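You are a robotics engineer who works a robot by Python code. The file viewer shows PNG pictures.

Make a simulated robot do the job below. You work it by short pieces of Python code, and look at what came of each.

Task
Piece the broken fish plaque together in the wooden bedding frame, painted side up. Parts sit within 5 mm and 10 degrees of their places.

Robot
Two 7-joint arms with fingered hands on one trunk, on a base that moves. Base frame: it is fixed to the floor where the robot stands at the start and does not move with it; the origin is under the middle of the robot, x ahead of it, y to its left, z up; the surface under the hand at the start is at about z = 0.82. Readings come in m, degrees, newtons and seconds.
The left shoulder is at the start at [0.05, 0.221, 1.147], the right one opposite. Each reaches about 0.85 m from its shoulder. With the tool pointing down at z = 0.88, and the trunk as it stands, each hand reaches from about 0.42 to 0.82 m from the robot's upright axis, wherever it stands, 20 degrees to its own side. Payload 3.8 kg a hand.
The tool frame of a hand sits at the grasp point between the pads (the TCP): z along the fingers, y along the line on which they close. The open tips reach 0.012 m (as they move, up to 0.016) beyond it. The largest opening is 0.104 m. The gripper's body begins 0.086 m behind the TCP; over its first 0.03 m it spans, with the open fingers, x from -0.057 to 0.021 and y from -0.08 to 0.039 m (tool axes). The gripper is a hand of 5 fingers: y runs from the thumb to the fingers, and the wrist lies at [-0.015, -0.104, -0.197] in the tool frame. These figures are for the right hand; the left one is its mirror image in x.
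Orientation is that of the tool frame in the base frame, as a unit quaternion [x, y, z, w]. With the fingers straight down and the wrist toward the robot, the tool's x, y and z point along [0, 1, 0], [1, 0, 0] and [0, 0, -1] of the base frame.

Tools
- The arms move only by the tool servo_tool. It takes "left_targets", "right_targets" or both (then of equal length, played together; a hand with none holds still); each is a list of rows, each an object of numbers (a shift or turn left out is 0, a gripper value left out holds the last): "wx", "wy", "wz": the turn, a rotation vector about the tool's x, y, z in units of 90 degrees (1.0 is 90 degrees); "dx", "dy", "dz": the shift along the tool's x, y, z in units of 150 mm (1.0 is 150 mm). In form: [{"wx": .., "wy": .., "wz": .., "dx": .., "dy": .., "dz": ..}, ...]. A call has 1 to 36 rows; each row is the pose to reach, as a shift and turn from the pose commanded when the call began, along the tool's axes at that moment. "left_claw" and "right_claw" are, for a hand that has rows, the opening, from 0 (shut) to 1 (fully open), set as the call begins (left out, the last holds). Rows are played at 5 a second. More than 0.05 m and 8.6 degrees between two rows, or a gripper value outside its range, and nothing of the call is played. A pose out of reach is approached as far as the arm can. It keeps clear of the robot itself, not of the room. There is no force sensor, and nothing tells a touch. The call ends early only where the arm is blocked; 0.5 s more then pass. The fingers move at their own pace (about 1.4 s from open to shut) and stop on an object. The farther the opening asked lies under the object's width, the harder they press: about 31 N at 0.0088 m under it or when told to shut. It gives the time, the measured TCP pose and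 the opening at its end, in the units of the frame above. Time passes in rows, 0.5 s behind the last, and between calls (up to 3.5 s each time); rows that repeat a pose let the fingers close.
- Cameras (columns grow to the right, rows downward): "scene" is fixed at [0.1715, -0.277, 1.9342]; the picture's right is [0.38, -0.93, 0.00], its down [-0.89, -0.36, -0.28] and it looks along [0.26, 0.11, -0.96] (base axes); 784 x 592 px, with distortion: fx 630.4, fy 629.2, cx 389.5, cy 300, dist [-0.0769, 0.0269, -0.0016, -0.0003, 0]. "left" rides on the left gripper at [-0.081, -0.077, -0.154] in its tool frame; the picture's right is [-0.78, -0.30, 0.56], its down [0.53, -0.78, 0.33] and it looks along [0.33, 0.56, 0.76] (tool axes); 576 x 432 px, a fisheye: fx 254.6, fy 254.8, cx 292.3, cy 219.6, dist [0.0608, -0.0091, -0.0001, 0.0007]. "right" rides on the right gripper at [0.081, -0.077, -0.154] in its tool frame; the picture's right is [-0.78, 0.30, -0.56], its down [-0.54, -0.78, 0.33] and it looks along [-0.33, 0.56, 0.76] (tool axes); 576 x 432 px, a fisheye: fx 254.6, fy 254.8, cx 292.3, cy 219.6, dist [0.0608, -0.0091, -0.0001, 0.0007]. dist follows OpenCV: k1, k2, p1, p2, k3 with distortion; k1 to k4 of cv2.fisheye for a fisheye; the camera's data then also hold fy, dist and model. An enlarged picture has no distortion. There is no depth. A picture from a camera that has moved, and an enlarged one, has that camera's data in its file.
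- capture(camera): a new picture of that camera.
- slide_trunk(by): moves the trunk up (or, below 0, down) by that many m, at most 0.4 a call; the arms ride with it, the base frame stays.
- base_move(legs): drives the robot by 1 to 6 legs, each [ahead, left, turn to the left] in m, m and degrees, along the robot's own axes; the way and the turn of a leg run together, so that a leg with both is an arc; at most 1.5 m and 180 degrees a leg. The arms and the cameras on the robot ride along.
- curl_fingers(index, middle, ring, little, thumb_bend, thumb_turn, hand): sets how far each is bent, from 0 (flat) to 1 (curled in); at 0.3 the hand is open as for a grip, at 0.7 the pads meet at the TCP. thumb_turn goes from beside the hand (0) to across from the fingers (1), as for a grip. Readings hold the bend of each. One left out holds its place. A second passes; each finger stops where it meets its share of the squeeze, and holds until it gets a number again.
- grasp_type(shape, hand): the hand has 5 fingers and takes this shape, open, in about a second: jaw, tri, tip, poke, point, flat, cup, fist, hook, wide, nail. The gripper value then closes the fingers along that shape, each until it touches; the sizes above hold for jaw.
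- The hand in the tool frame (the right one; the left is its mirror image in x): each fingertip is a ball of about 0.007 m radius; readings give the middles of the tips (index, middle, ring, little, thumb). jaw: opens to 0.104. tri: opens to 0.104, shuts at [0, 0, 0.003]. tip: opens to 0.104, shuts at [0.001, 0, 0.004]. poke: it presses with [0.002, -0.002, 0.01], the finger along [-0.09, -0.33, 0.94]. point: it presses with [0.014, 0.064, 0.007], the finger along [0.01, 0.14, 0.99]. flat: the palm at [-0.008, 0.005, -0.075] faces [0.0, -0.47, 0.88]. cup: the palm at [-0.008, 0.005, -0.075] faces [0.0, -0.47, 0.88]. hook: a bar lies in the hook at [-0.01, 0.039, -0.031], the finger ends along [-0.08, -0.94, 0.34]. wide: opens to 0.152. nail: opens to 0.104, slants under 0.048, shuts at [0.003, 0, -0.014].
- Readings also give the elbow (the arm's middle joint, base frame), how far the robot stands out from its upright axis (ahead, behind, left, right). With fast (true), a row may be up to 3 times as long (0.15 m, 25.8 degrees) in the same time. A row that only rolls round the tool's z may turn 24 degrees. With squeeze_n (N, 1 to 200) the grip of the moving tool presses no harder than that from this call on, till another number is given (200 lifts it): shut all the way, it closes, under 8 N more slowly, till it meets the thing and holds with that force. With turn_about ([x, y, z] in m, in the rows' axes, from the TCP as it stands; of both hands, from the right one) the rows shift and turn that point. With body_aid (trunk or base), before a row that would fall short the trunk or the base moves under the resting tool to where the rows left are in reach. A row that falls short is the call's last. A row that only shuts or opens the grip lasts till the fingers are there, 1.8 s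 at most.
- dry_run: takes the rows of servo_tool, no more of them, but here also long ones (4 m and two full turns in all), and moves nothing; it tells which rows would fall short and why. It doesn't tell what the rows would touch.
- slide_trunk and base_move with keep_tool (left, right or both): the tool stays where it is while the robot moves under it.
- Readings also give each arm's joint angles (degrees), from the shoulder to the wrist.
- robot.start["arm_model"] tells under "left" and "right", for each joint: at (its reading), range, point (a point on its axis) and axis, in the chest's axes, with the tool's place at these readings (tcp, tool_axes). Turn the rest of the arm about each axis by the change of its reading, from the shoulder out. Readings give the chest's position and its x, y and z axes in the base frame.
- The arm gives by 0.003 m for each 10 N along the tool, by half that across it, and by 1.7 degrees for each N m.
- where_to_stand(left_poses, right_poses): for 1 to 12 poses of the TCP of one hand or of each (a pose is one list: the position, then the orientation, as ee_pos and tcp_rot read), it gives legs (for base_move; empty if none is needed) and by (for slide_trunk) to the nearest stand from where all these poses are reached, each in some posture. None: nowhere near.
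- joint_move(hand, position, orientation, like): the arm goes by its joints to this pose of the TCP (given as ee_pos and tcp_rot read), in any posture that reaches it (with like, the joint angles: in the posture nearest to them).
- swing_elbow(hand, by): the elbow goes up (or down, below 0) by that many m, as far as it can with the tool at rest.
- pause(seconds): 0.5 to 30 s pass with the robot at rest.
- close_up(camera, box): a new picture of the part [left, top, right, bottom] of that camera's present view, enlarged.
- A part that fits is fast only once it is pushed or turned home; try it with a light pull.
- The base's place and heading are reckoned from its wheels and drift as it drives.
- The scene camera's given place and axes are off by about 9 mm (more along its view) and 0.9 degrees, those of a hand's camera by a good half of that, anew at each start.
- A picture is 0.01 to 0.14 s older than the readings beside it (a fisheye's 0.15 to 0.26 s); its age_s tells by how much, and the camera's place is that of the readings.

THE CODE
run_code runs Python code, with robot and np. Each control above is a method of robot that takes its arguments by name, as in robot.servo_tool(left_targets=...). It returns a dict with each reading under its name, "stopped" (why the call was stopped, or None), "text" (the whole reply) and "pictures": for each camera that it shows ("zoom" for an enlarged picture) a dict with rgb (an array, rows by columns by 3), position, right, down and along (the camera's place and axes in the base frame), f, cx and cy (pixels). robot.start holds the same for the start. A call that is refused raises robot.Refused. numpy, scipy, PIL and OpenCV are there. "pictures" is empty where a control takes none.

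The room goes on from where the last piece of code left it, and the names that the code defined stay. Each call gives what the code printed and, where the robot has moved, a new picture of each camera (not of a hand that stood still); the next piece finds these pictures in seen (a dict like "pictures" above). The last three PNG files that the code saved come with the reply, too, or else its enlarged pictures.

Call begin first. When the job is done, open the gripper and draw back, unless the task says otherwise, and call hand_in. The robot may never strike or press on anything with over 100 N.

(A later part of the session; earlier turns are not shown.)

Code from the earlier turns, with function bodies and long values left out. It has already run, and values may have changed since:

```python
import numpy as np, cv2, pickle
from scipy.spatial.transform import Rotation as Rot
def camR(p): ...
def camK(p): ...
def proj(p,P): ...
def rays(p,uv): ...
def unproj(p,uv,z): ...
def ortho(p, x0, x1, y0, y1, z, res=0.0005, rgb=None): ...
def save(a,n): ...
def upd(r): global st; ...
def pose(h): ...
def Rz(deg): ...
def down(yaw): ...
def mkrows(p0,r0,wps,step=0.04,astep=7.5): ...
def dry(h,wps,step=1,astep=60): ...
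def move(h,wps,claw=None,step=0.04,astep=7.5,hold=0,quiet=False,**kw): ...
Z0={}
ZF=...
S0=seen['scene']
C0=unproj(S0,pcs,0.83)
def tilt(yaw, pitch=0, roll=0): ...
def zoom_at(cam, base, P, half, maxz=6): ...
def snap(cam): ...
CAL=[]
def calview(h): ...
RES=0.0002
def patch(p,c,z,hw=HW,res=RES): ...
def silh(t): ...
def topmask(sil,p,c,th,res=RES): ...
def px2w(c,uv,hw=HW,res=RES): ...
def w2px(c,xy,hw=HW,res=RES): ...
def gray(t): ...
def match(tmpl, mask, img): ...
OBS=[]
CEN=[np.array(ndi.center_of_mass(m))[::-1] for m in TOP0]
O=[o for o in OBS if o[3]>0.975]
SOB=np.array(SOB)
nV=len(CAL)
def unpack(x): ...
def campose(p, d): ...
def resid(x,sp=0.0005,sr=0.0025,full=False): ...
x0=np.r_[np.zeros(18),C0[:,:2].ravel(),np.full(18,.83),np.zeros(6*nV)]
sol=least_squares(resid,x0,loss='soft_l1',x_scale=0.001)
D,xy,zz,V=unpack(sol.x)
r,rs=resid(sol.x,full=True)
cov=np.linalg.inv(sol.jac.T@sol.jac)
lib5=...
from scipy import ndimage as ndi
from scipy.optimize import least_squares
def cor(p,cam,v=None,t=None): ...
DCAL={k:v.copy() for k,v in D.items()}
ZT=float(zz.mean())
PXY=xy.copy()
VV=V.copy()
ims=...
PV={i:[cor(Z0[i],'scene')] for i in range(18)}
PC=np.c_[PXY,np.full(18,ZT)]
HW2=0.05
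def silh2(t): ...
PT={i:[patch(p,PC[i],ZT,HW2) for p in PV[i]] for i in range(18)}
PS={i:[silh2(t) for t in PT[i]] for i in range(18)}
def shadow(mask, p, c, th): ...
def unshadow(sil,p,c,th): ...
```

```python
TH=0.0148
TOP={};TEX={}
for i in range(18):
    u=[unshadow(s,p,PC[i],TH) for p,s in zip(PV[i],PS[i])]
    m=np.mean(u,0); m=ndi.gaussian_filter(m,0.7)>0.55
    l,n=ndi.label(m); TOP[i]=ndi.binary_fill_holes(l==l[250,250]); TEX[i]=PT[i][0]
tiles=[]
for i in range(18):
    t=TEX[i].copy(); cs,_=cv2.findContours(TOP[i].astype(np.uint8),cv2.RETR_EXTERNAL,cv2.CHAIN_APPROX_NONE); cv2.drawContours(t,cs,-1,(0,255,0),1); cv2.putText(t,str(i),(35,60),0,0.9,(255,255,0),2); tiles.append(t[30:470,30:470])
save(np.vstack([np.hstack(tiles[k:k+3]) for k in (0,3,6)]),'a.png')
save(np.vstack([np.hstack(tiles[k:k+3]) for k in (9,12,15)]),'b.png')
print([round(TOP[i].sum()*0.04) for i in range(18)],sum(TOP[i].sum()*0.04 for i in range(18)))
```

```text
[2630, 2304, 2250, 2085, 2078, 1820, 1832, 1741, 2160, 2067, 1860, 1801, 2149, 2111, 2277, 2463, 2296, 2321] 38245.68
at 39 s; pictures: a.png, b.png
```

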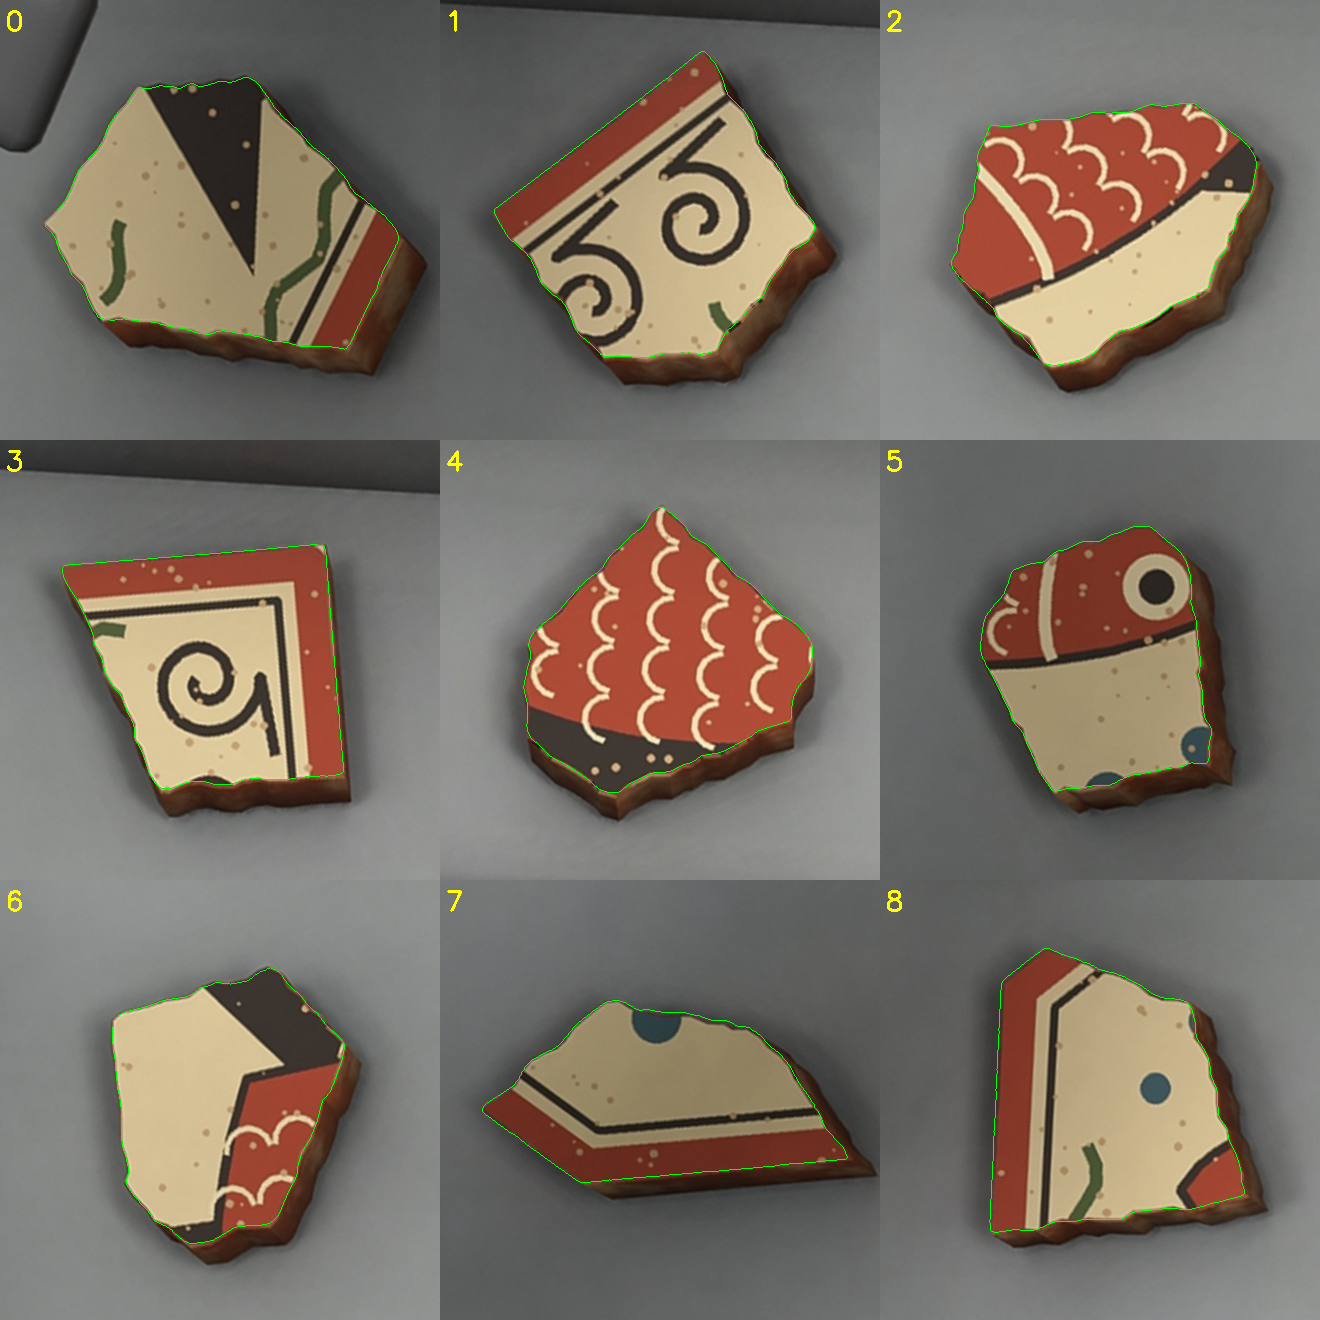

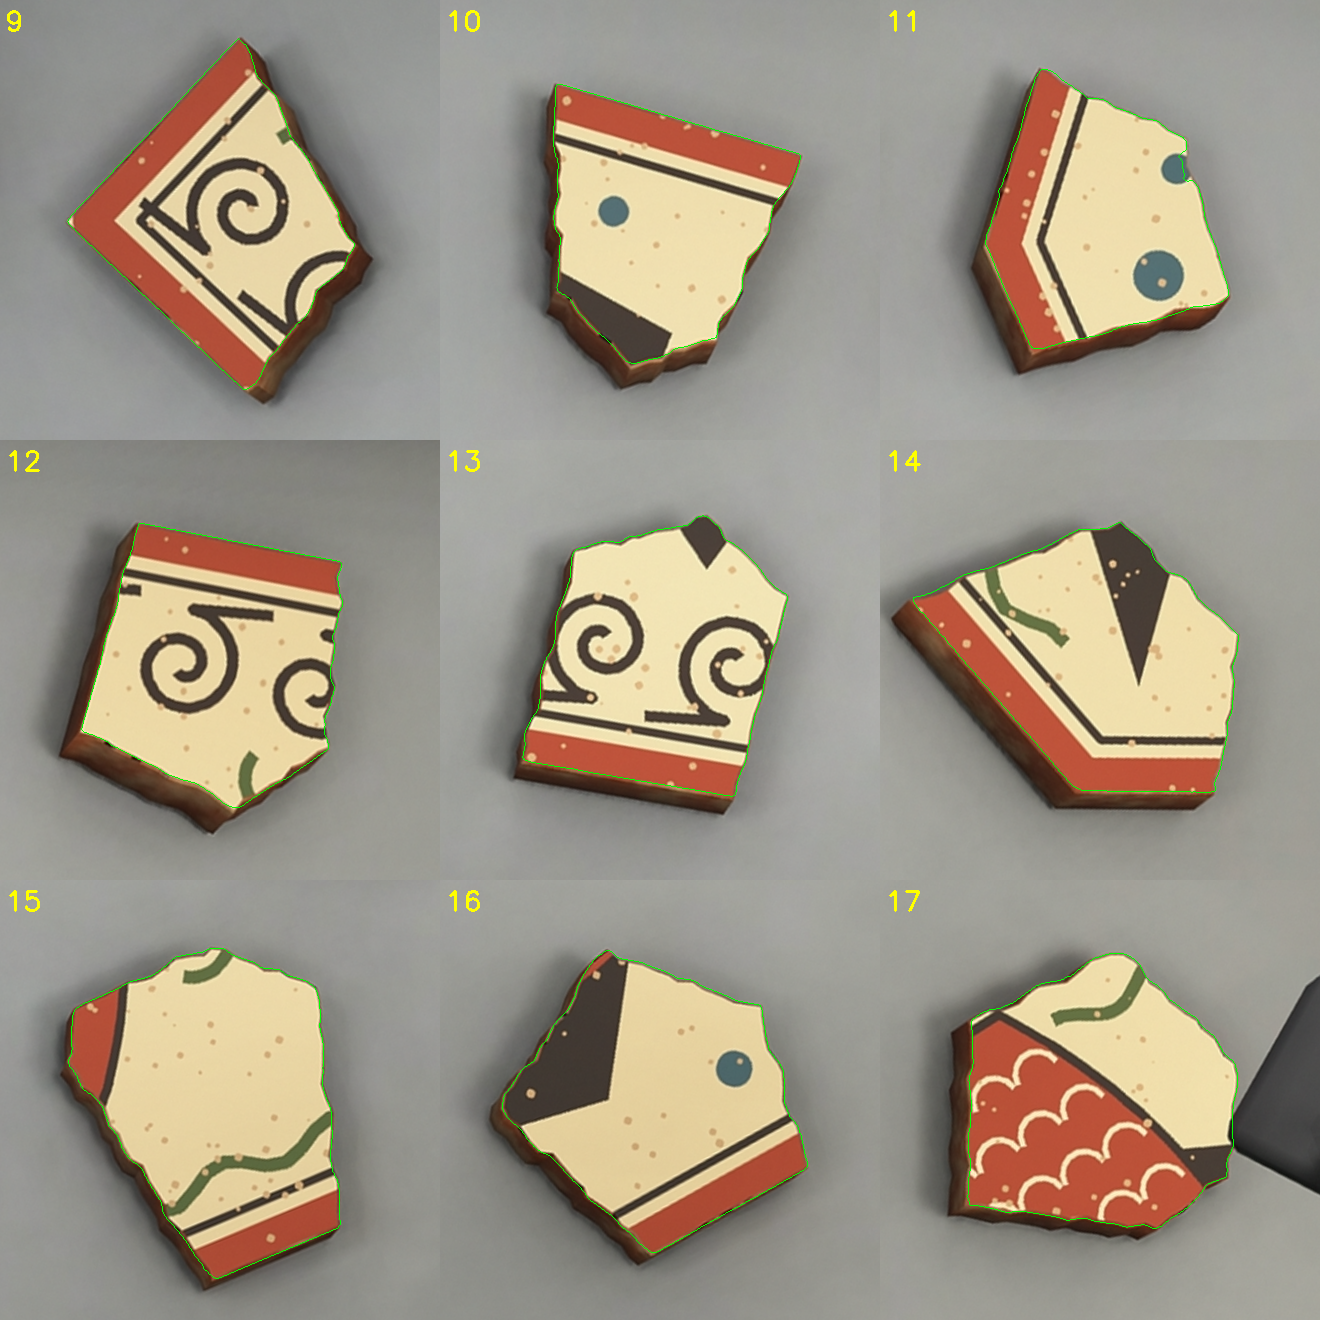

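```python
pickle.dump((TOP,TEX,PC,TH),open('pieces.pkl','wb'))
Sc=cor(S0,'scene')
im=np.zeros((1300,1600,3),np.float32); wt=np.zeros((1300,1600,1),np.float32)
for z in ZF:
    zc=cor(z,'scene'); a=ortho(zc,0.33,0.59,-0.37,-0.05,0.832,0.0002); w=ortho(zc,0.33,0.59,-0.37,-0.05,0.832,0.0002,rgb=np.full_like(z['rgb'],255))[...,:1]>250
    im+=a*w; wt+=w
save(im/np.maximum(wt,1),'a.png')
move('right',([0.46,-0.36,0.95],tilt(30,0,0))); upd(robot.pause(seconds=0.6))
bR=snap('right')
FC=np.array([[0.381,-0.087,.83],[0.514,-0.092,.83],[0.553,-0.147,.83],[0.545,-0.283,.83],[0.503,-0.333,.83],[0.37,-0.327,.83]])
FR=[zoom_at('right',cor(bR,'right'),c,0.03) for c in FC]
FRp={i:zoom_at('right',cor(bR,'right'),PC[i],0.04) for i in (3,4,6,9,2)}
ims=[z['rgb'] for z in FR]
save(np.vstack([np.hstack(ims[:3]),np.hstack(ims[3:])]),'b.png')
```

```text
right at [ 0.4598 -0.3595  0.9524] err mm [-0.2  0.5  2.4] deg [0.16 0.04 0.16] w 0.1039 t 40.7
at 41 s; pictures: scene, right, a.png, b.png
```

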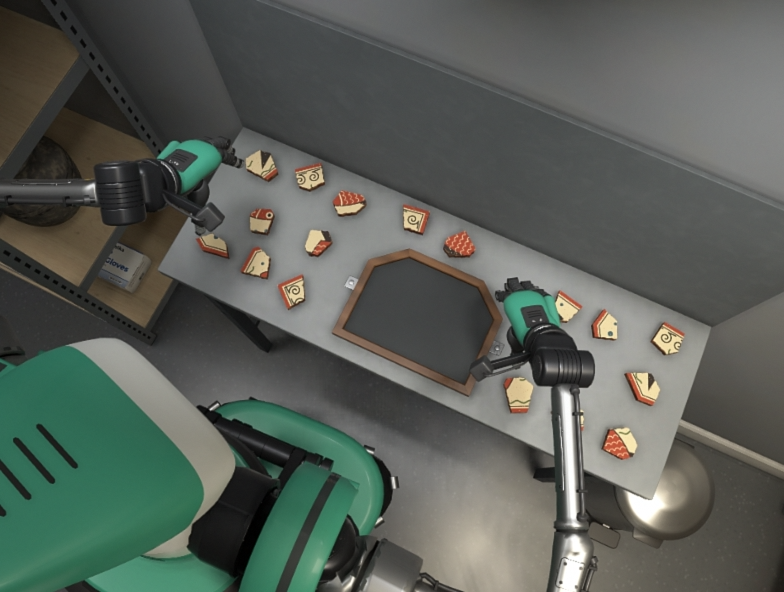

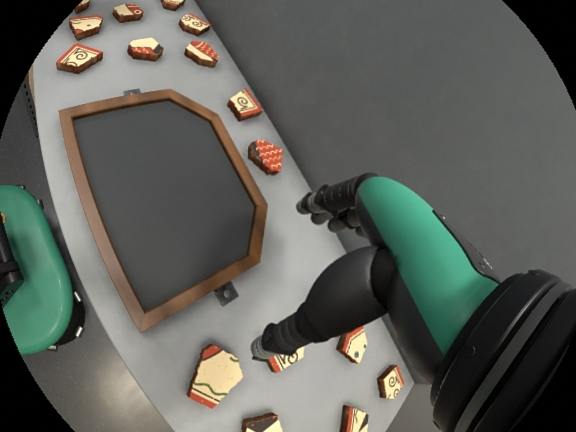

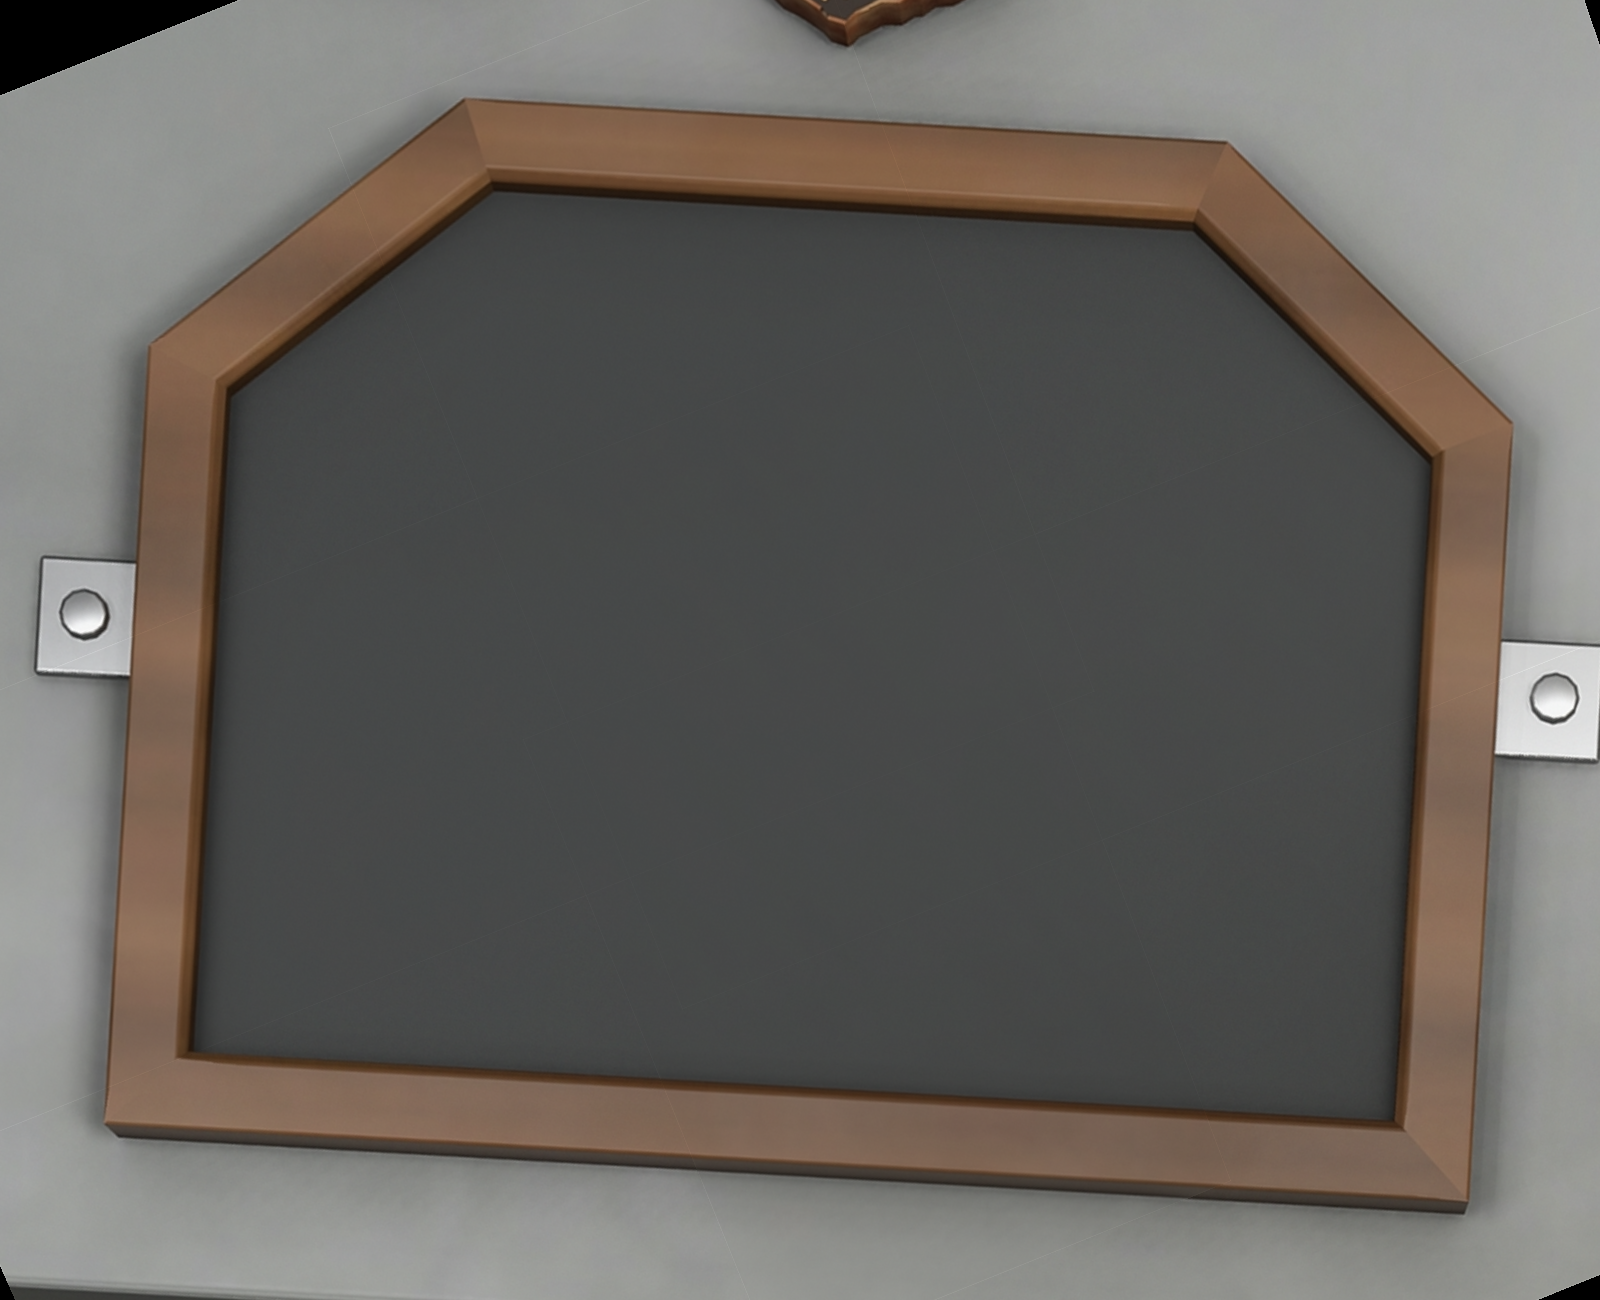

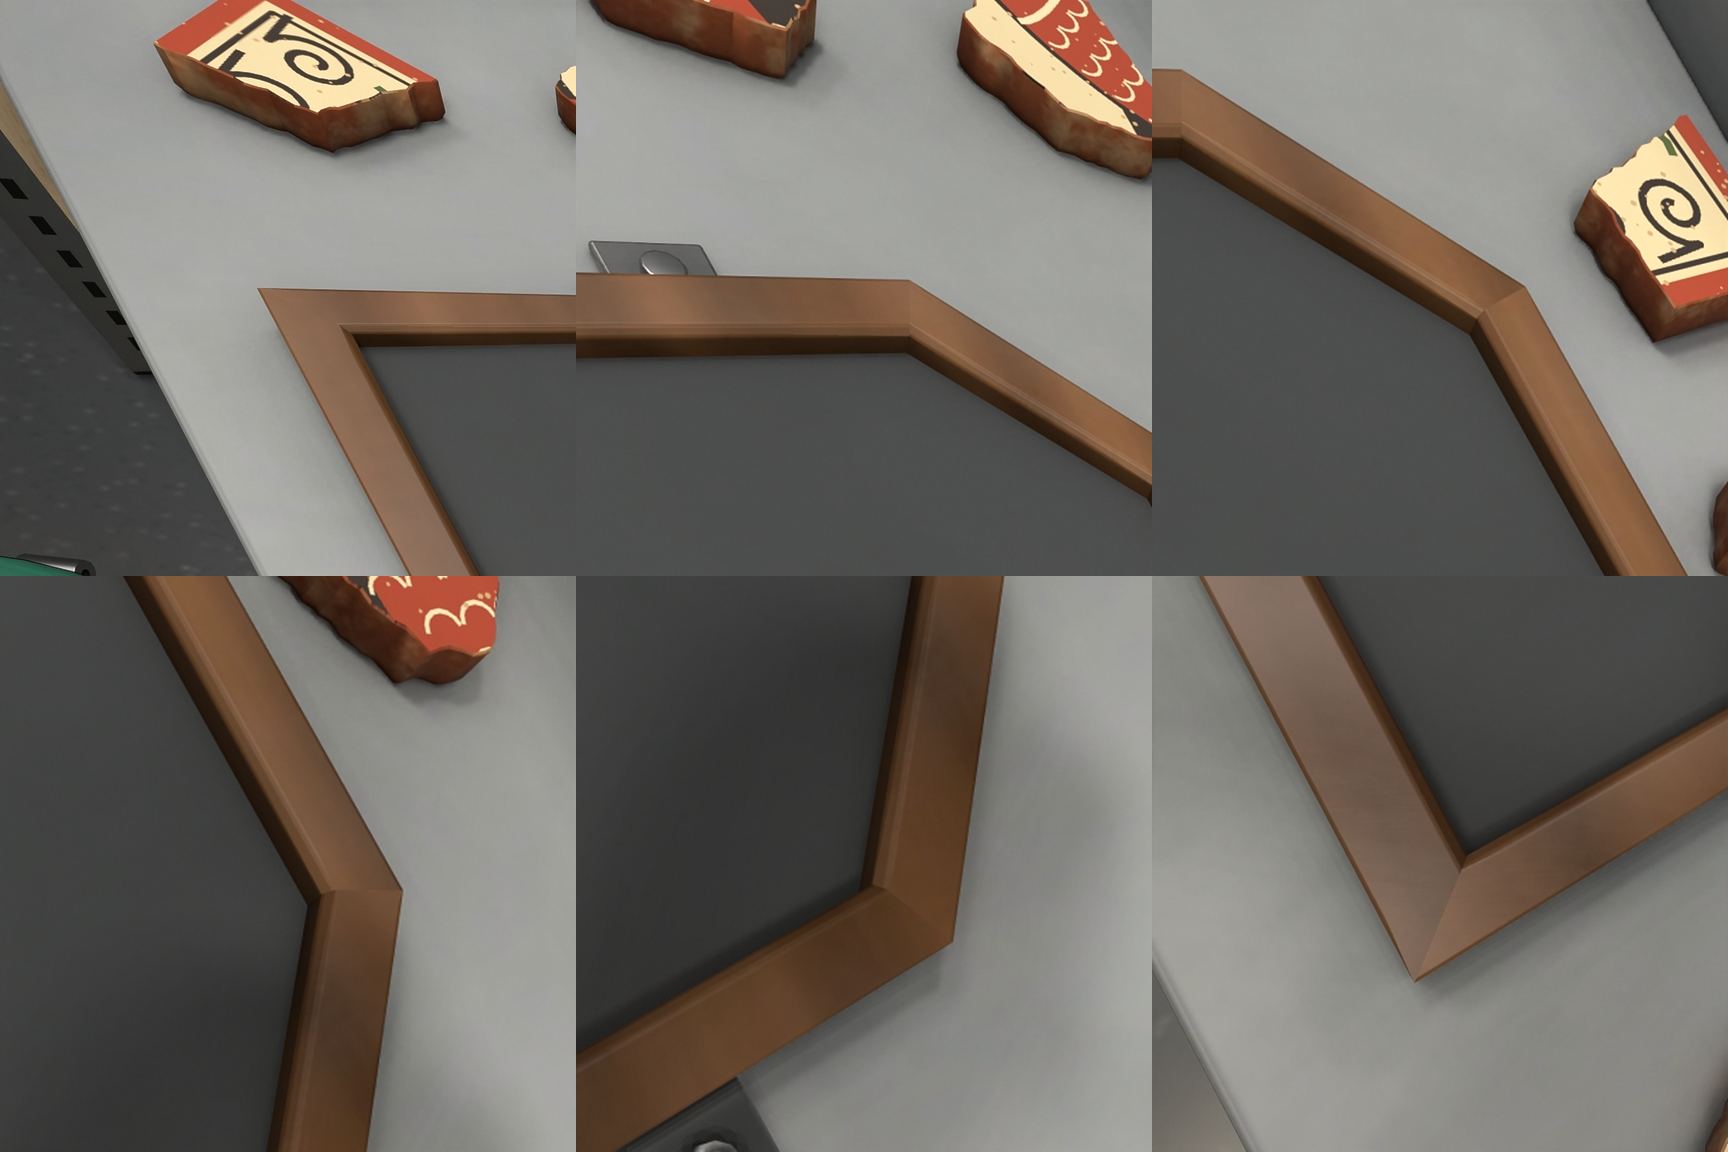

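```python
lib6 = r'''
TR=0.0003; TN=300   # template: rows = -x, cols = -y of the shard frame
_g=(TN/2-(np.arange(TN)+.5))*TR
GX,GY=np.meshgrid(_g,_g,indexing='ij'); GP=np.stack([GX.ravel(),GY.ravel(),np.zeros(TN*TN)],1)
def rect(p,T,rgb=None,G=None,shape=None):
    R,t=T; X=(GP if G is None else G)@R.T+t; shape=shape or (TN,TN)
    uv=proj(p,X).astype(np.float32); im=p['rgb'] if rgb is None else rgb
    u=uv[:,0].reshape(shape); v=uv[:,1].reshape(shape)
    ok=(u>1)&(v>1)&(u<im.shape[1]-2)&(v<im.shape[0]-2)
    return cv2.remap(im,u,v,cv2.INTER_CUBIC).astype(np.float32),ok
def nblur(a,m,s):
    w=cv2.GaussianBlur(m,(0,0),s); return cv2.GaussianBlur(a*m[...,None],(0,0),s)/np.maximum(w,1e-3)[...,None]
def normal_eq(p,i,T,sig,state=None):
    R,t=T; I,ok=rect(p,T); m=(TM[i]&ok)
    if state is not None and state.get('occ') is not None: m=m&~state['occ']
    if m.sum()<1500: return np.zeros((6,6)),np.zeros(6),dict(rms=99,frac=0,cc=0)
    mf=m.astype(np.float32); A=nblur(TT[i],mf,sig); B=nblur(I,mf,sig)
    st_=max(1,int(sig)); sel=m&ndi.binary_erosion(m,iterations=1); s2=np.zeros_like(sel); s2[::st_,::st_]=True; sel&=s2
    a=A[sel]; b=B[sel]; x=GX[sel]/.03; y=GY[sel]/.03; w=np.ones(len(a))
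    ga=np.stack([-np.gradient(A,axis=0)[sel],-np.gradient(A,axis=1)[sel]],-1)/TR
    gb=np.stack([-np.gradient(B,axis=0)[sel],-np.gradient(B,axis=1)[sel]],-1)/TR
    bas=np.stack([np.ones_like(x),x,y,x*x,x*y,y*y],1)
    for it in range(4):
        e=np.zeros_like(a); gn=np.zeros_like(a)
        for c in range(3):
            M=np.c_[bas*a[:,c:c+1],np.ones_like(x)*50]; k=np.linalg.solve((M.T*w)@M+np.diag([0,1,1,1,1,1,1])*len(a)*3,(M.T*w)@b[:,c])
            e[:,c]=b[:,c]-M@k; gn[:,c]=bas@k[:6]
        en=np.sqrt((e**2).mean(1)); sc=max(np.median(en)*3,6.)+np.sqrt((ga**2).sum((1,2))/3)*TR*sig*0.7
        w=1/(1+(en/sc)**2)**2
    g=0.5*(ga*gn[...,None]+gb)
    Xl=np.stack([GX[sel],GY[sel],np.zeros(len(a))],1); ray=Xl-(np.asarray(p['position'])-t)@R
    g3=np.concatenate([g,-((g*ray[:,None,:2]).sum(-1)/ray[:,2:3])[...,None]],-1)  # d/d(local displacement)
    J=np.concatenate([np.cross(Xl[:,None,:],g3)@R.T,g3@R.T],-1).reshape(-1,6); W=np.repeat(w,3)
    s=max(np.sqrt((w*en**2).sum()/w.sum()),3.); k=st_**2/(s*s*3*4*np.pi*(sig*sig+4))/4
    cc=np.corrcoef(a[:,1],b[:,1])[0,1]
    return (J.T*W)@J*k,(J.T*W)@e.ravel()*k,dict(rms=round(float(s),1),frac=round(float(w.mean()*m.sum()/TM[i].sum()),2),cc=round(float(cc),3))
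def step(T,d): return Rot.from_rotvec(d[:3]).as_matrix()@T[0],T[1]+d[3:]
def tdiff(T,T0): return np.r_[Rot.from_matrix(T[0]@T0[0].T).as_rotvec(),T[1]-T0[1]]
def coarse(p,i,T,rng=0.012,angs=(0,)):
    k=3; n=int(TN/k+2*rng/(TR*k)); g=(n/2-(np.arange(n)+.5))*TR*k; X,Y=np.meshgrid(g,g,indexing='ij'); G=np.stack([X.ravel(),Y.ravel(),np.zeros(n*n)],1)
    a=cv2.resize(TT[i],None,fx=1/k,fy=1/k,interpolation=cv2.INTER_AREA); m=(cv2.resize(TM[i].astype(np.float32),None,fx=1/k,fy=1/k,interpolation=cv2.INTER_AREA)>.9).astype(np.float32)
    im=cv2.GaussianBlur(p['rgb'],(0,0),max(.5,0.3*TR*k*p['f']/np.linalg.norm(T[1]-p['position']))); best=(-2,T)
    f=lambda I:np.dstack([I[...,1],(I[...,0]-I[...,2])*1.0]).astype(np.float32)
    fa=f(a); m2=np.dstack([m,m])
    for an in angs:
        R=T[0]@Rz(an).as_matrix(); I,ok=rect(p,(R,T[1]),im,G,(n,n))
        r=cv2.matchTemplate(f(I),fa,cv2.TM_CCOEFF_NORMED,mask=m2); r[~np.isfinite(r)]=0; r[r>1.01]=0
        yy,xx=np.unravel_index(r.argmax(),r.shape); o=(n-TN/k)/2
        if r.max()>best[0]: best=(float(r.max()),(R,T[1]+R@np.array([(o-yy)*TR*k,(o-xx)*TR*k,0])))
    return best[1],best[0]
def fit(ps,i,T,prior=(0.2,0.2,0.5,.02,.02,.02),Tp=None,sigs=(6,4,4,2.5,2.5,1.5,1.5,1.5),occ=None):
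    if isinstance(ps,dict): ps=[ps]
    Tp=Tp or T; L=np.diag(1/np.array(prior)**2)
    for sg in sigs:
        H=L.copy(); g=L@tdiff(T,Tp); infos=[]
        for p in ps:
            h,gg,inf=normal_eq(p,i,T,sg,dict(occ=occ(p,T)) if occ else None); H+=h; g+=gg; infos.append(inf)
        T=step(T,-np.linalg.solve(H,g))
    return T,infos,np.sqrt(np.diag(np.linalg.inv(H)))
FLAT=(1e-4,1e-4,0.5,.02,.02,1e-6)
def movecam(p,d,o):
    Q=Rot.from_rotvec(d[:3]).as_matrix(); R=camR(p)@Q.T; q=dict(p)
    q.update(position=o+Q@(np.asarray(p['position'])-o)+d[3:],right=R[0],down=R[1],along=R[2]); return q
def skew(v): return np.array([[0,-v[2],v[1]],[v[2],0,-v[0]],[-v[1],v[0],0]])
def fitcam(pairs,o,prior=(.002,.002,.002,.001,.001,.001),sigs=(6,4,2.5,2.5,1.5,1.5)):
    # pairs: (picture, shard, its known pose); returns the correction d (turn about o, shift) of the camera
    d=np.zeros(6); L=np.diag(1/np.array(prior)**2)
    for sg in sigs:
        H=L.copy(); g=L@d; infos=[]
        for p,i,T in pairs:
            h,gg,inf=normal_eq(movecam(p,d,o),i,T,sg); infos.append((i,inf))
            if inf['cc']<0.5 and sg<3: continue
            A=-np.eye(6); A[3:,:3]=skew(T[1]-o)
            H+=A.T@h@A; g+=A.T@gg
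        d=d-np.linalg.solve(H,g)
    return d,infos
def ypr(T): 
    R=T[0]; return np.degrees(np.arctan2(R[1,0],R[0,0])), np.degrees(np.arccos(np.clip(R[2,2],-1,1)))
'''
open('lib6.py','w').write(lib6); exec(lib6)
TT={};TM={};OUT={};POSE={}
for i in range(18):
    POSE[i]=(np.eye(3),PC[i].copy())
    TT[i]=rect(PV[i][0],POSE[i])[0]
    m=cv2.resize(TOP[i][25:475,25:475].astype(np.float32),(TN,TN),interpolation=cv2.INTER_AREA)>.5
    TM[i]=ndi.binary_erosion(m,iterations=2)
    cs,_=cv2.findContours(cv2.resize(ndi.gaussian_filter(TOP[i].astype(np.float32),1.5),None,fx=4,fy=4,interpolation=cv2.INTER_LINEAR).__gt__(.5).astype(np.uint8),cv2.RETR_EXTERNAL,cv2.CHAIN_APPROX_NONE)
    ct=max(cs,key=len)[:,0,:].astype(float); w=px2w([0,0],ct,HW2,RES/4)
    s=np.r_[0,np.cumsum(np.linalg.norm(np.diff(np.r_[w,w[:1]],axis=0),axis=1))]; n=int(s[-1]/0.0005); si=np.linspace(0,s[-1],n,endpoint=False)
    w=np.stack([np.interp(si,s,np.r_[w[:,k],w[0,k]]) for k in (0,1)],1)
    if np.sum(w[:,0]*np.roll(w[:,1],-1)-w[:,1]*np.roll(w[:,0],-1))<0: w=w[::-1]
    OUT[i]=w
import time
t0=time.time()
for i in (3,4,6,9,2):
    T,inf,sd=fit(cor(FRp[i],'right'),i,POSE[i]); print(i,np.round(np.degrees(tdiff(T,POSE[i])[:3]),2),np.round(tdiff(T,POSE[i])[3:]*1e3,2),inf,sd*1e3)
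print(time.time()-t0)
oR=pose('right')[0]
dR,inf=fitcam([(cor(FRp[i],'right'),i,POSE[i]) for i in FRp],oR); print(np.degrees(dR[:3]),dR[3:]*1e3,inf)
```

```text
3 [-0.05 -0.07 -0.07] [-0.4  -1.55 -0.08] [{'rms': 3.0, 'frac': 0.98, 'cc': 1.0}] [1.281  1.2632 1.089  0.3119 0.2228 0.3086]
4 [-0.05 -0.07 -0.07] [-0.22 -1.24 -0.29] [{'rms': 3.0, 'frac': 0.97, 'cc': 0.999}] [1.614  1.6533 1.1014 0.2521 0.0989 0.2686]
6 [-0.06 -0.03 -0.03] [-0.11 -1.25 -0.49] [{'rms': 3.0, 'frac': 0.93, 'cc': 0.999}] [2.6293 2.7078 2.7368 0.2405 0.4997 0.3928]
9 [-0.08 -0.1  -0.08] [-0.1  -1.14 -0.47] [{'rms': 3.6, 'frac': 0.83, 'cc': 0.998}] [1.3284 1.2197 1.245  0.0638 0.4184 0.3136]
2 [-0.05 -0.07 -0.09] [ 0.23 -0.77 -0.77] [{'rms': 3.0, 'frac': 0.95, 'cc': 1.0}] [1.4164 1.1936 1.5916 0.3303 0.4049 0.3405]
2.3636069297790527
[0.0126 0.0067 0.0125] [0.2134 1.2299 0.3208] [(3, {'rms': 3.0, 'frac': 0.96, 'cc': 0.999}), (4, {'rms': 3.0, 'frac': 0.96, 'cc': 0.997}), (6, {'rms': 3.0, 'frac': 0.91, 'cc': 0.999}), (9, {'rms': 3.9, 'frac': 0.83, 'cc': 0.997}), (2, {'rms': 3.0, 'frac': 0.94, 'cc': 0.999})]
at 41 s; pictures: none, as the robot has not moved
```

```python
def tri(cs,ds):
    A=sum(np.eye(3)-np.outer(d,d) for d in ds); b=sum((np.eye(3)-np.outer(d,d))@c for c,d in zip(cs,ds)); X=np.linalg.solve(A,b)
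    return X,max(np.linalg.norm(np.cross(X-c,d)) for c,d in zip(cs,ds))*1e3
def sray(uv):
    P=np.array([0.59-(uv[1]+.5)*.0002,-0.05-(uv[0]+.5)*.0002,0.832]); d=P-Sc['position']; return d/np.linalg.norm(d)
FRc=[movecam(cor(z,'right'),dR,oR) for z in FR]
def tr2(k,s,h): return tri([Sc['position'],FRc[k]['position']],[sray(s),rays(FRc[k],h)[0]])
print('outer'); FO=[]
for k,(s,h) in enumerate(zip([(105,1121),(149,346),(466,98),(1227,141),(1513,424),(1468,1201)],[(258,289),(333,280),(371,287),(403,313),(377,365),(264,406)])): FO.append(tr2(k,s,h)[0]); print(tr2(k,s,h))
print('bed')
for k,s,h in [(1,(231,396),(333,352)),(2,(494,192),(320,334)),(3,(1193,230),(308,329)),(4,(1431,463),(285,314))]: print(tr2(k,s,h))
print('bevel low')
for k,s,h in [(0,(189,1051),(353,334)),(1,(227,387),(333,337)),(2,(492,182),(326,320)),(3,(1195,221),(321,320)),(5,(1398,1120),(314,279))]: print(tr2(k,s,h))
print('bevel top',tr2(0,(176,1057),(342,325)))
print('table',unproj(Sc,[[160,271],[243,127],[712,326],[652,498]],0.8205))
```

```text
outer
(array([ 0.365 , -0.0717,  0.8352]), np.float64(0.16210086774846125))
(array([ 0.5196, -0.0805,  0.8354]), np.float64(0.035388320674029014))
(array([ 0.5689, -0.1435,  0.8353]), np.float64(0.29423518994661))
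(array([ 0.5603, -0.2953,  0.8359]), np.float64(0.1327108976269543))
(array([ 0.5038, -0.3522,  0.8363]), np.float64(0.18893742918451575))
(array([ 0.3492, -0.3434,  0.8351]), np.float64(0.08907453076032554))
bed
(array([ 0.5122, -0.0957,  0.8279]), np.float64(0.2793678868087554))
(array([ 0.5531, -0.1487,  0.8284]), np.float64(0.35621779605627574))
(array([ 0.5453, -0.2886,  0.8276]), np.float64(0.12309203332386075))
(array([ 0.4985, -0.3363,  0.8278]), np.float64(0.17804705550630937))
bevel low
(array([ 0.3795, -0.0881,  0.8335]), np.float64(0.1290544836932999))
(array([ 0.5121, -0.0956,  0.8331]), np.float64(0.10400087281910066))
(array([ 0.5532, -0.1488,  0.8335]), np.float64(0.1963788741236188))
(array([ 0.5454, -0.289 ,  0.8328]), np.float64(0.14490333342055822))
(array([ 0.365 , -0.3289,  0.838 ]), np.float64(0.5300685514999536))
bevel top (array([ 0.3781, -0.0858,  0.8349]), np.float64(0.1839643675611675))
table [[ 0.3541  0.2855  0.8205]
 [ 0.6953  0.2729  0.8205]
 [ 0.6417 -0.7241  0.8205]
 [ 0.3014 -0.7031  0.8205]]
at 41 s; pictures: none, as the robot has not moved
```

```python
from scipy.spatial import cKDTree
ZB=0.828; ZRIM=0.8354
FI=np.array([[0.3795,-0.0879],[0.5122,-0.0956],[0.5531,-0.1487],[0.5453,-0.2888],[0.4985,-0.3363],[0.3657,-0.3296]])
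def normals(w,s=2):
    ws=ndi.gaussian_filter1d(w,s,axis=0,mode='wrap'); t=np.roll(ws,-1,0)-np.roll(ws,1,0); t/=np.linalg.norm(t,axis=1,keepdims=True); return np.c_[t[:,1],-t[:,0]]
NRM={i:normals(OUT[i]) for i in range(18)}
def colour(i):
    q=OUT[i]-NRM[i]*0.0012; r=(TN/2-q[:,0]/TR-.5); c=(TN/2-q[:,1]/TR-.5)
    col=np.stack([ndi.map_coordinates(TT[i][...,k],[r,c],order=1) for k in range(3)],1)
    return col/np.percentile(TT[i][TM[i]][:,0],97)
COL={i:colour(i) for i in range(18)}
Zc={i:(OUT[i]+NRM[i]*0.0006)@np.array([1,1j]) for i in range(18)}
def cands(i,j,L=40):
    a=Zc[i]; b=Zc[j][::-1]; na,nb=len(a),len(b)
    A=a[(np.arange(0,na,2)[:,None]+np.arange(L))%na]; B=b[(np.arange(nb)[:,None]+np.arange(L))%nb]
    Am=A.mean(1,keepdims=True); Bm=B.mean(1,keepdims=True); A=A-Am; B=B-Bm
    Cc=A@B.conj().T; E=((abs(A)**2).sum(1)[:,None]+(abs(B)**2).sum(1)[None]-2*abs(Cc))/L
    wig=lambda X:np.sqrt(np.maximum((abs(X)**2).sum(1)-abs((X**2).sum(1)),0)/2/L)
    sc=np.sqrt(np.maximum(E,0))/np.minimum(wig(A)[:,None],wig(B)[None]).clip(1e-5,0.0006)
    out=[]; ta=cKDTree(np.c_[a.real,a.imag])
    for _ in range(12):
        u,v=np.unravel_index(sc.argmin(),sc.shape); rot=Cc[u,v]/abs(Cc[u,v]); tr=Am[u,0]-rot*Bm[v,0]
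        du=(np.arange(len(A))[:,None]*2-2*u-(np.arange(nb)[None]-v)); sc[(abs(du)<6)&(abs(np.arange(nb)[None]-v)<50)]=9
        for it in range(5):
            q=Zc[j]*rot+tr; d,k=ta.query(np.c_[q.real,q.imag]); m=d<0.0006
            if m.sum()<10: break
            pa=a[k[m]]; pb=Zc[j][m]; c=((pa-pa.mean())*(pb-pb.mean()).conj()).sum(); rot=c/abs(c); tr=pa.mean()-rot*pb.mean()
        nn=NRM[i][k]@np.array([1,1j]); dn=((q-a[k])*nn.conj()).real
        if (dn<-0.0015).sum()>3 or m.sum()<10: continue
        ce=np.abs(COL[i][k[m]]-COL[j][m]).mean(1)
        out.append((float((np.exp(-(dn[m]/0.00025)**2)*(1-np.minimum(ce/0.12,2))).sum()),int(m.sum()),rot,tr))
    return max(out,key=lambda o:o[0]) if out else None
M={}
for i in range(18):
    for j in range(i+1,18):
        c=cands(i,j)
        if c: M[i,j]=c
for k in sorted(M,key=lambda k:-M[k][0])[:50]: print(k,round(M[k][0],1),M[k][1],round(np.degrees(np.angle(M[k][2])),1))
```

```text
(3, 7) 78.2 107 -0.3
(0, 1) 43.8 61 -64.4
(11, 12) 35.5 65 32.3
(0, 12) 34.2 70 83.6
(0, 2) 34.1 71 28.2
(10, 16) 33.2 86 134.8
(4, 16) 31.5 79 -35.0
(1, 17) 31.4 68 94.7
(9, 14) 31.3 41 163.1
(6, 14) 31.1 71 -120.2
(0, 3) 30.7 103 -121.4
(1, 3) 30.2 67 6.5
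(9, 15) 30.0 97 -156.9
(11, 14) 30.0 38 -157.6
(9, 11) 29.5 48 -168.7
(11, 16) 29.3 73 35.0
(2, 12) 29.1 54 -126.6
(2, 5) 28.9 60 -89.2
(4, 6) 28.0 68 -110.0
(7, 16) 27.7 72 -66.1
(10, 12) 27.4 66 -88.0
(1, 7) 27.3 51 12.3
(9, 17) 27.1 61 162.8
(12, 15) 27.1 76 58.4
(0, 14) 27.1 41 -75.8
(3, 17) 26.9 69 -22.2
(4, 17) 26.4 60 -35.0
(10, 17) 26.3 47 40.5
(0, 17) 26.2 42 39.3
(1, 11) 26.1 51 125.1
(0, 11) 26.1 44 -99.7
(0, 9) 25.9 44 55.2
(3, 14) 25.8 40 -17.1
(12, 16) 25.6 75 -162.9
(2, 7) 25.4 44 81.6
(1, 14) 24.9 43 167.2
(7, 11) 24.8 44 -115.1
(2, 17) 24.5 40 5.1
(12, 17) 23.9 66 17.5
(14, 16) 23.7 57 -53.0
(1, 2) 23.5 50 -88.9
(1, 12) 23.4 52 -101.7
(3, 8) 23.2 72 7.2
(3, 12) 23.1 51 141.7
(0, 16) 23.0 51 99.3
(3, 5) 22.6 54 15.4
(11, 17) 22.6 51 149.2
(3, 9) 22.6 72 -4.3
(1, 16) 22.5 55 124.7
(1, 8) 22.2 56 125.1
at 41 s; pictures: none, as the robot has not moved
```

```python
FA=np.degrees(np.arctan2(-(FI[5]-FI[0])[0],(FI[5]-FI[0])[1]*-1))*-1
eu=(FI[5]-FI[0]); eu/=np.linalg.norm(eu); ev=np.array([-eu[1],eu[0]]); FA=np.degrees(np.arctan2(ev[1],ev[0])); print(FA,eu,ev)
print((FI-FI[0])@np.c_[eu,ev]*1e3)
def uv2T(u,v,a,z=None): 
    xy=FI[0]+eu*u/1e3+ev*v/1e3; return Rz(a+FA).as_matrix(),np.r_[xy,ZB+TH if z is None else z]
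def outline(i,T): return OUT[i]@T[0][:2,:2].T+T[1][:2]
def draw(Ts,box=(0.34,0.58,-0.36,-0.06),res=0.00022,bg=None,lab=True):
    x0,x1,y0,y1=box; H=int(round((x1-x0)/res)); W=int(round((y1-y0)/res)); im=np.full((H,W,3),60,np.uint8) if bg is None else bg.copy()
    P=lambda q:np.stack([(y1-q[:,1])/res-.5,(x1-q[:,0])/res-.5],1)
    cv2.polylines(im,[np.round(P(FI)*16).astype(np.int32)],True,(255,255,255),1,cv2.LINE_AA,4)
    for i,T in Ts.items():
        src=np.float32([[0,0],[TN-1,0],[0,TN-1]]); loc=np.array([[GX[int(r),int(c)],GY[int(r),int(c)]] for c,r in src])
        A=cv2.getAffineTransform(src,P(loc@T[0][:2,:2].T+T[1][:2]).astype(np.float32))
        m=np.zeros((H,W),np.uint8); cv2.fillPoly(m,[np.round(P(outline(i,T))*16).astype(np.int32)],1,shift=4)
        im[m>0]=cv2.warpAffine(TT[i].clip(0,255).astype(np.uint8),A,(W,H))[m>0]
    for i,T in Ts.items():
        if lab: cv2.putText(im,str(i),tuple(int(a) for a in P(T[1][None,:2])[0]),0,0.9,(0,80,255),2)
    return im
G0={9:(25,21,44),13:(75,24,9.5),12:(118,24,191),1:(165,24,143),3:(217,21,-94.5),15:(32,62,-113),8:(20,108,2.8),7:(45,152,216),0:(210,68,24.6),14:(220,122,139),11:(190,155,-113.5),10:(92,155,16),16:(142,152,151),
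5:(65,118,175),2:(82,70,0),4:(112,108,180),17:(145,68,-145),6:(168,110,-90)}
save(draw({i:uv2T(*g) for i,g in G0.items()}),'a.png')
```

```text
-3.2677875529996037 [-0.057  -0.9984] [ 0.9984 -0.057 ]
[[  0.       0.    ]
 [  0.1232 132.9232]
 [ 50.8055 176.7835]
 [191.1223 176.9823]
 [241.2128 132.966 ]
 [242.0936   0.    ]]
at 41 s; pictures: a.png
```

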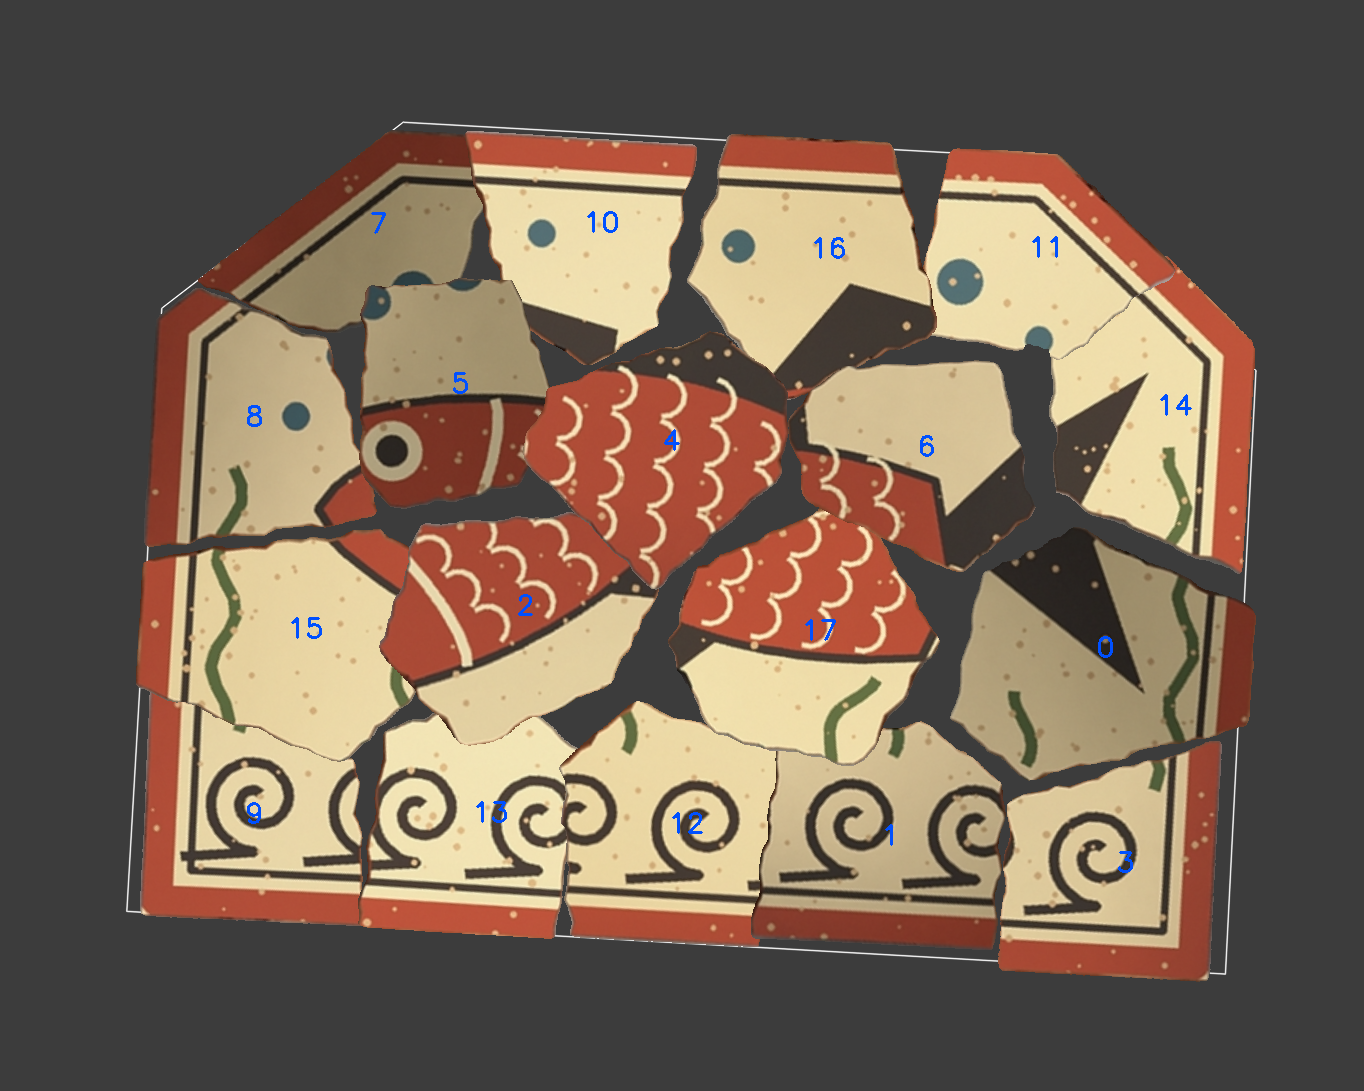

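```python
G0.update({12:(73,24,191),13:(120,24,9.5),2:(80,66,-28),5:(66,116,188),17:(148,68,-140),6:(170,110,-85),16:(140,149,151),0:(207,68,24.6)})
FIu=np.array([[0,0],[0,133],[50.8,177],[191.2,177],[242,133],[242,0]])/1e3
FI_meas=FI.copy(); FI=FI_meas[0]+FIu@np.c_[eu,ev].T
fp=[];fn=[]
for k in range(6):
    a,b=FI[k],FI[(k+1)%6]; n=int(np.linalg.norm(b-a)/0.0005); t=(b-a)/np.linalg.norm(b-a); nn=np.array([-t[1],t[0]])
    if nn@(FI.mean(0)-a)<0: nn=-nn
    fp.append(a+(b-a)*((np.arange(n)+.5)/n)[:,None]); fn.append(np.tile(nn,(n,1)))
fp=np.vstack(fp); fn=np.vstack(fn)
X={i:np.r_[uv2T(*g)[1][:2],np.radians(g[2]+FA)] for i,g in G0.items()}
def r2(a): return np.array([[np.cos(a),-np.sin(a)],[np.sin(a),np.cos(a)]])
gaps=np.array([0.0014,0.0014])
for it,scale in enumerate([.006]*15+[.003]*15+[.0015]*15+[.0007]*15+[.0004]*15):
    Pw={i:OUT[i]@r2(X[i][2]).T+X[i][:2] for i in X}; Nw={i:NRM[i]@r2(X[i][2]).T for i in X}; Pw[18]=fp; Nw[18]=fn
    H=np.eye(56)*1e-9; g=np.zeros(56); stats={}
    for i in range(18):
        oth=[j for j in range(19) if j!=i]; Q=np.vstack([Pw[j] for j in oth]); Nq=np.vstack([Nw[j] for j in oth]); idx=np.concatenate([[j]*len(Pw[j]) for j in oth])
        d,k=cKDTree(np.c_[Q,-Nq*scale]).query(np.c_[Pw[i]+Nw[i]*gaps[0],Nw[i]*scale])
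        n=Nq[k]-Nw[i]; n/=np.linalg.norm(n,axis=1,keepdims=True)+1e-9; j=idx[k]
        dist=((Pw[i]-Q[k])*n).sum(1); e=dist-np.where(j==18,gaps[1],gaps[0]); w=(1/(1+(d/scale/1.5)**2)**2)*((Nq[k]*Nw[i]).sum(1)<-0.6)
        J=np.zeros((len(e),56)); ri=Pw[i]-X[i][:2]; J[:,3*i:3*i+2]=n; J[:,3*i+2]=ri[:,0]*n[:,1]-ri[:,1]*n[:,0]
        for jj in set(j.tolist()):
            m=j==jj; stats[i,jj]=(int((w[m]>.2).sum()),dist[m][w[m]>.05])
            if jj==18: J[m,55]=-1; continue
            rj=Q[k][m]-X[jj][:2]; J[m,3*jj:3*jj+2]=-n[m]; J[m,3*jj+2]=-(rj[:,0]*n[m,1]-rj[:,1]*n[m,0]); J[m,54]=-1
        H+=(J.T*w)@J; g+=(J.T*w)@e
    if it<40: H[54,54]+=1e9; H[55,55]+=1e9
    dx=-np.linalg.solve(H,g)
    for i in X: X[i]=X[i]+dx[3*i:3*i+3]
    gaps=gaps+dx[54:]
print(gaps*1e3)
for (i,j),(n,d) in sorted(stats.items()):
    if i<j and n>8: print((i,j),n//2,'mm',np.round(d.mean()*1e3,2),np.round(d.std()*1e3,2),end=' | ')
GOAL={i:(Rz(np.degrees(X[i][2])).as_matrix(),np.r_[X[i][:2],ZB+TH]) for i in X}
save(draw(GOAL),'a.png')
```

```text
[1.379  1.0664]
(0, 1) 23 mm 1.41 0.18 | (0, 3) 50 mm 1.33 0.26 | (0, 6) 23 mm 1.58 0.21 | (0, 14) 44 mm 1.34 0.23 | (0, 17) 34 mm 1.31 0.17 | (0, 18) 27 mm 1.15 0.26 | (1, 3) 38 mm 1.32 0.22 | (1, 13) 43 mm 1.44 0.25 | (1, 17) 33 mm 1.27 0.19 | (1, 18) 12 mm 0.62 0.17 | (2, 4) 42 mm 1.46 0.12 | (2, 5) 30 mm 1.42 0.16 | (2, 12) 36 mm 1.56 0.25 | (2, 13) 29 mm 1.36 0.16 | (2, 15) 29 mm 1.39 0.23 | (2, 17) 17 mm 1.34 0.34 | (3, 18) 101 mm 0.98 0.1 | (4, 5) 16 mm 1.21 0.26 | (4, 6) 17 mm 1.71 0.24 | (4, 17) 38 mm 1.28 0.09 | (5, 7) 32 mm 1.35 0.26 | (5, 8) 40 mm 1.37 0.2 | (5, 15) 10 mm 1.44 0.31 | (6, 11) 28 mm 1.49 0.32 | (6, 14) 33 mm 1.46 0.3 | (6, 16) 12 mm 1.45 0.29 | (6, 17) 39 mm 1.36 0.11 | (7, 8) 29 mm 1.3 0.31 | (7, 10) 5 mm 1.31 0.49 | (7,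 18) 55 mm 0.92 0.17 | (8, 15) 52 mm 1.34 0.24 | (8, 18) 55 mm 0.96 0.19 | (9, 12) 35 mm 1.57 0.27 | (9, 15) 50 mm 1.38 0.32 | (9, 18) 106 mm 1.14 0.11 | (10, 16) 19 mm 1.48 0.53 | (10, 18) 54 mm 1.1 0.11 | (11, 14) 31 mm 1.42 0.3 | (11, 16) 5 mm 1.34 0.61 | (11, 18) 64 mm 1.05 0.18 | (12, 13) 44 mm 1.42 0.28 | (12, 15) 16 mm 1.06 0.35 | (12, 18) 43 mm 1.12 0.09 | (13, 17) 22 mm 1.48 0.25 | (13, 18) 45 mm 1.06 0.13 | (14, 18) 64 mm 0.96 0.21 | (15, 18) 30 mm 1.02 0.16 |
at 41 s; pictures: a.png
```

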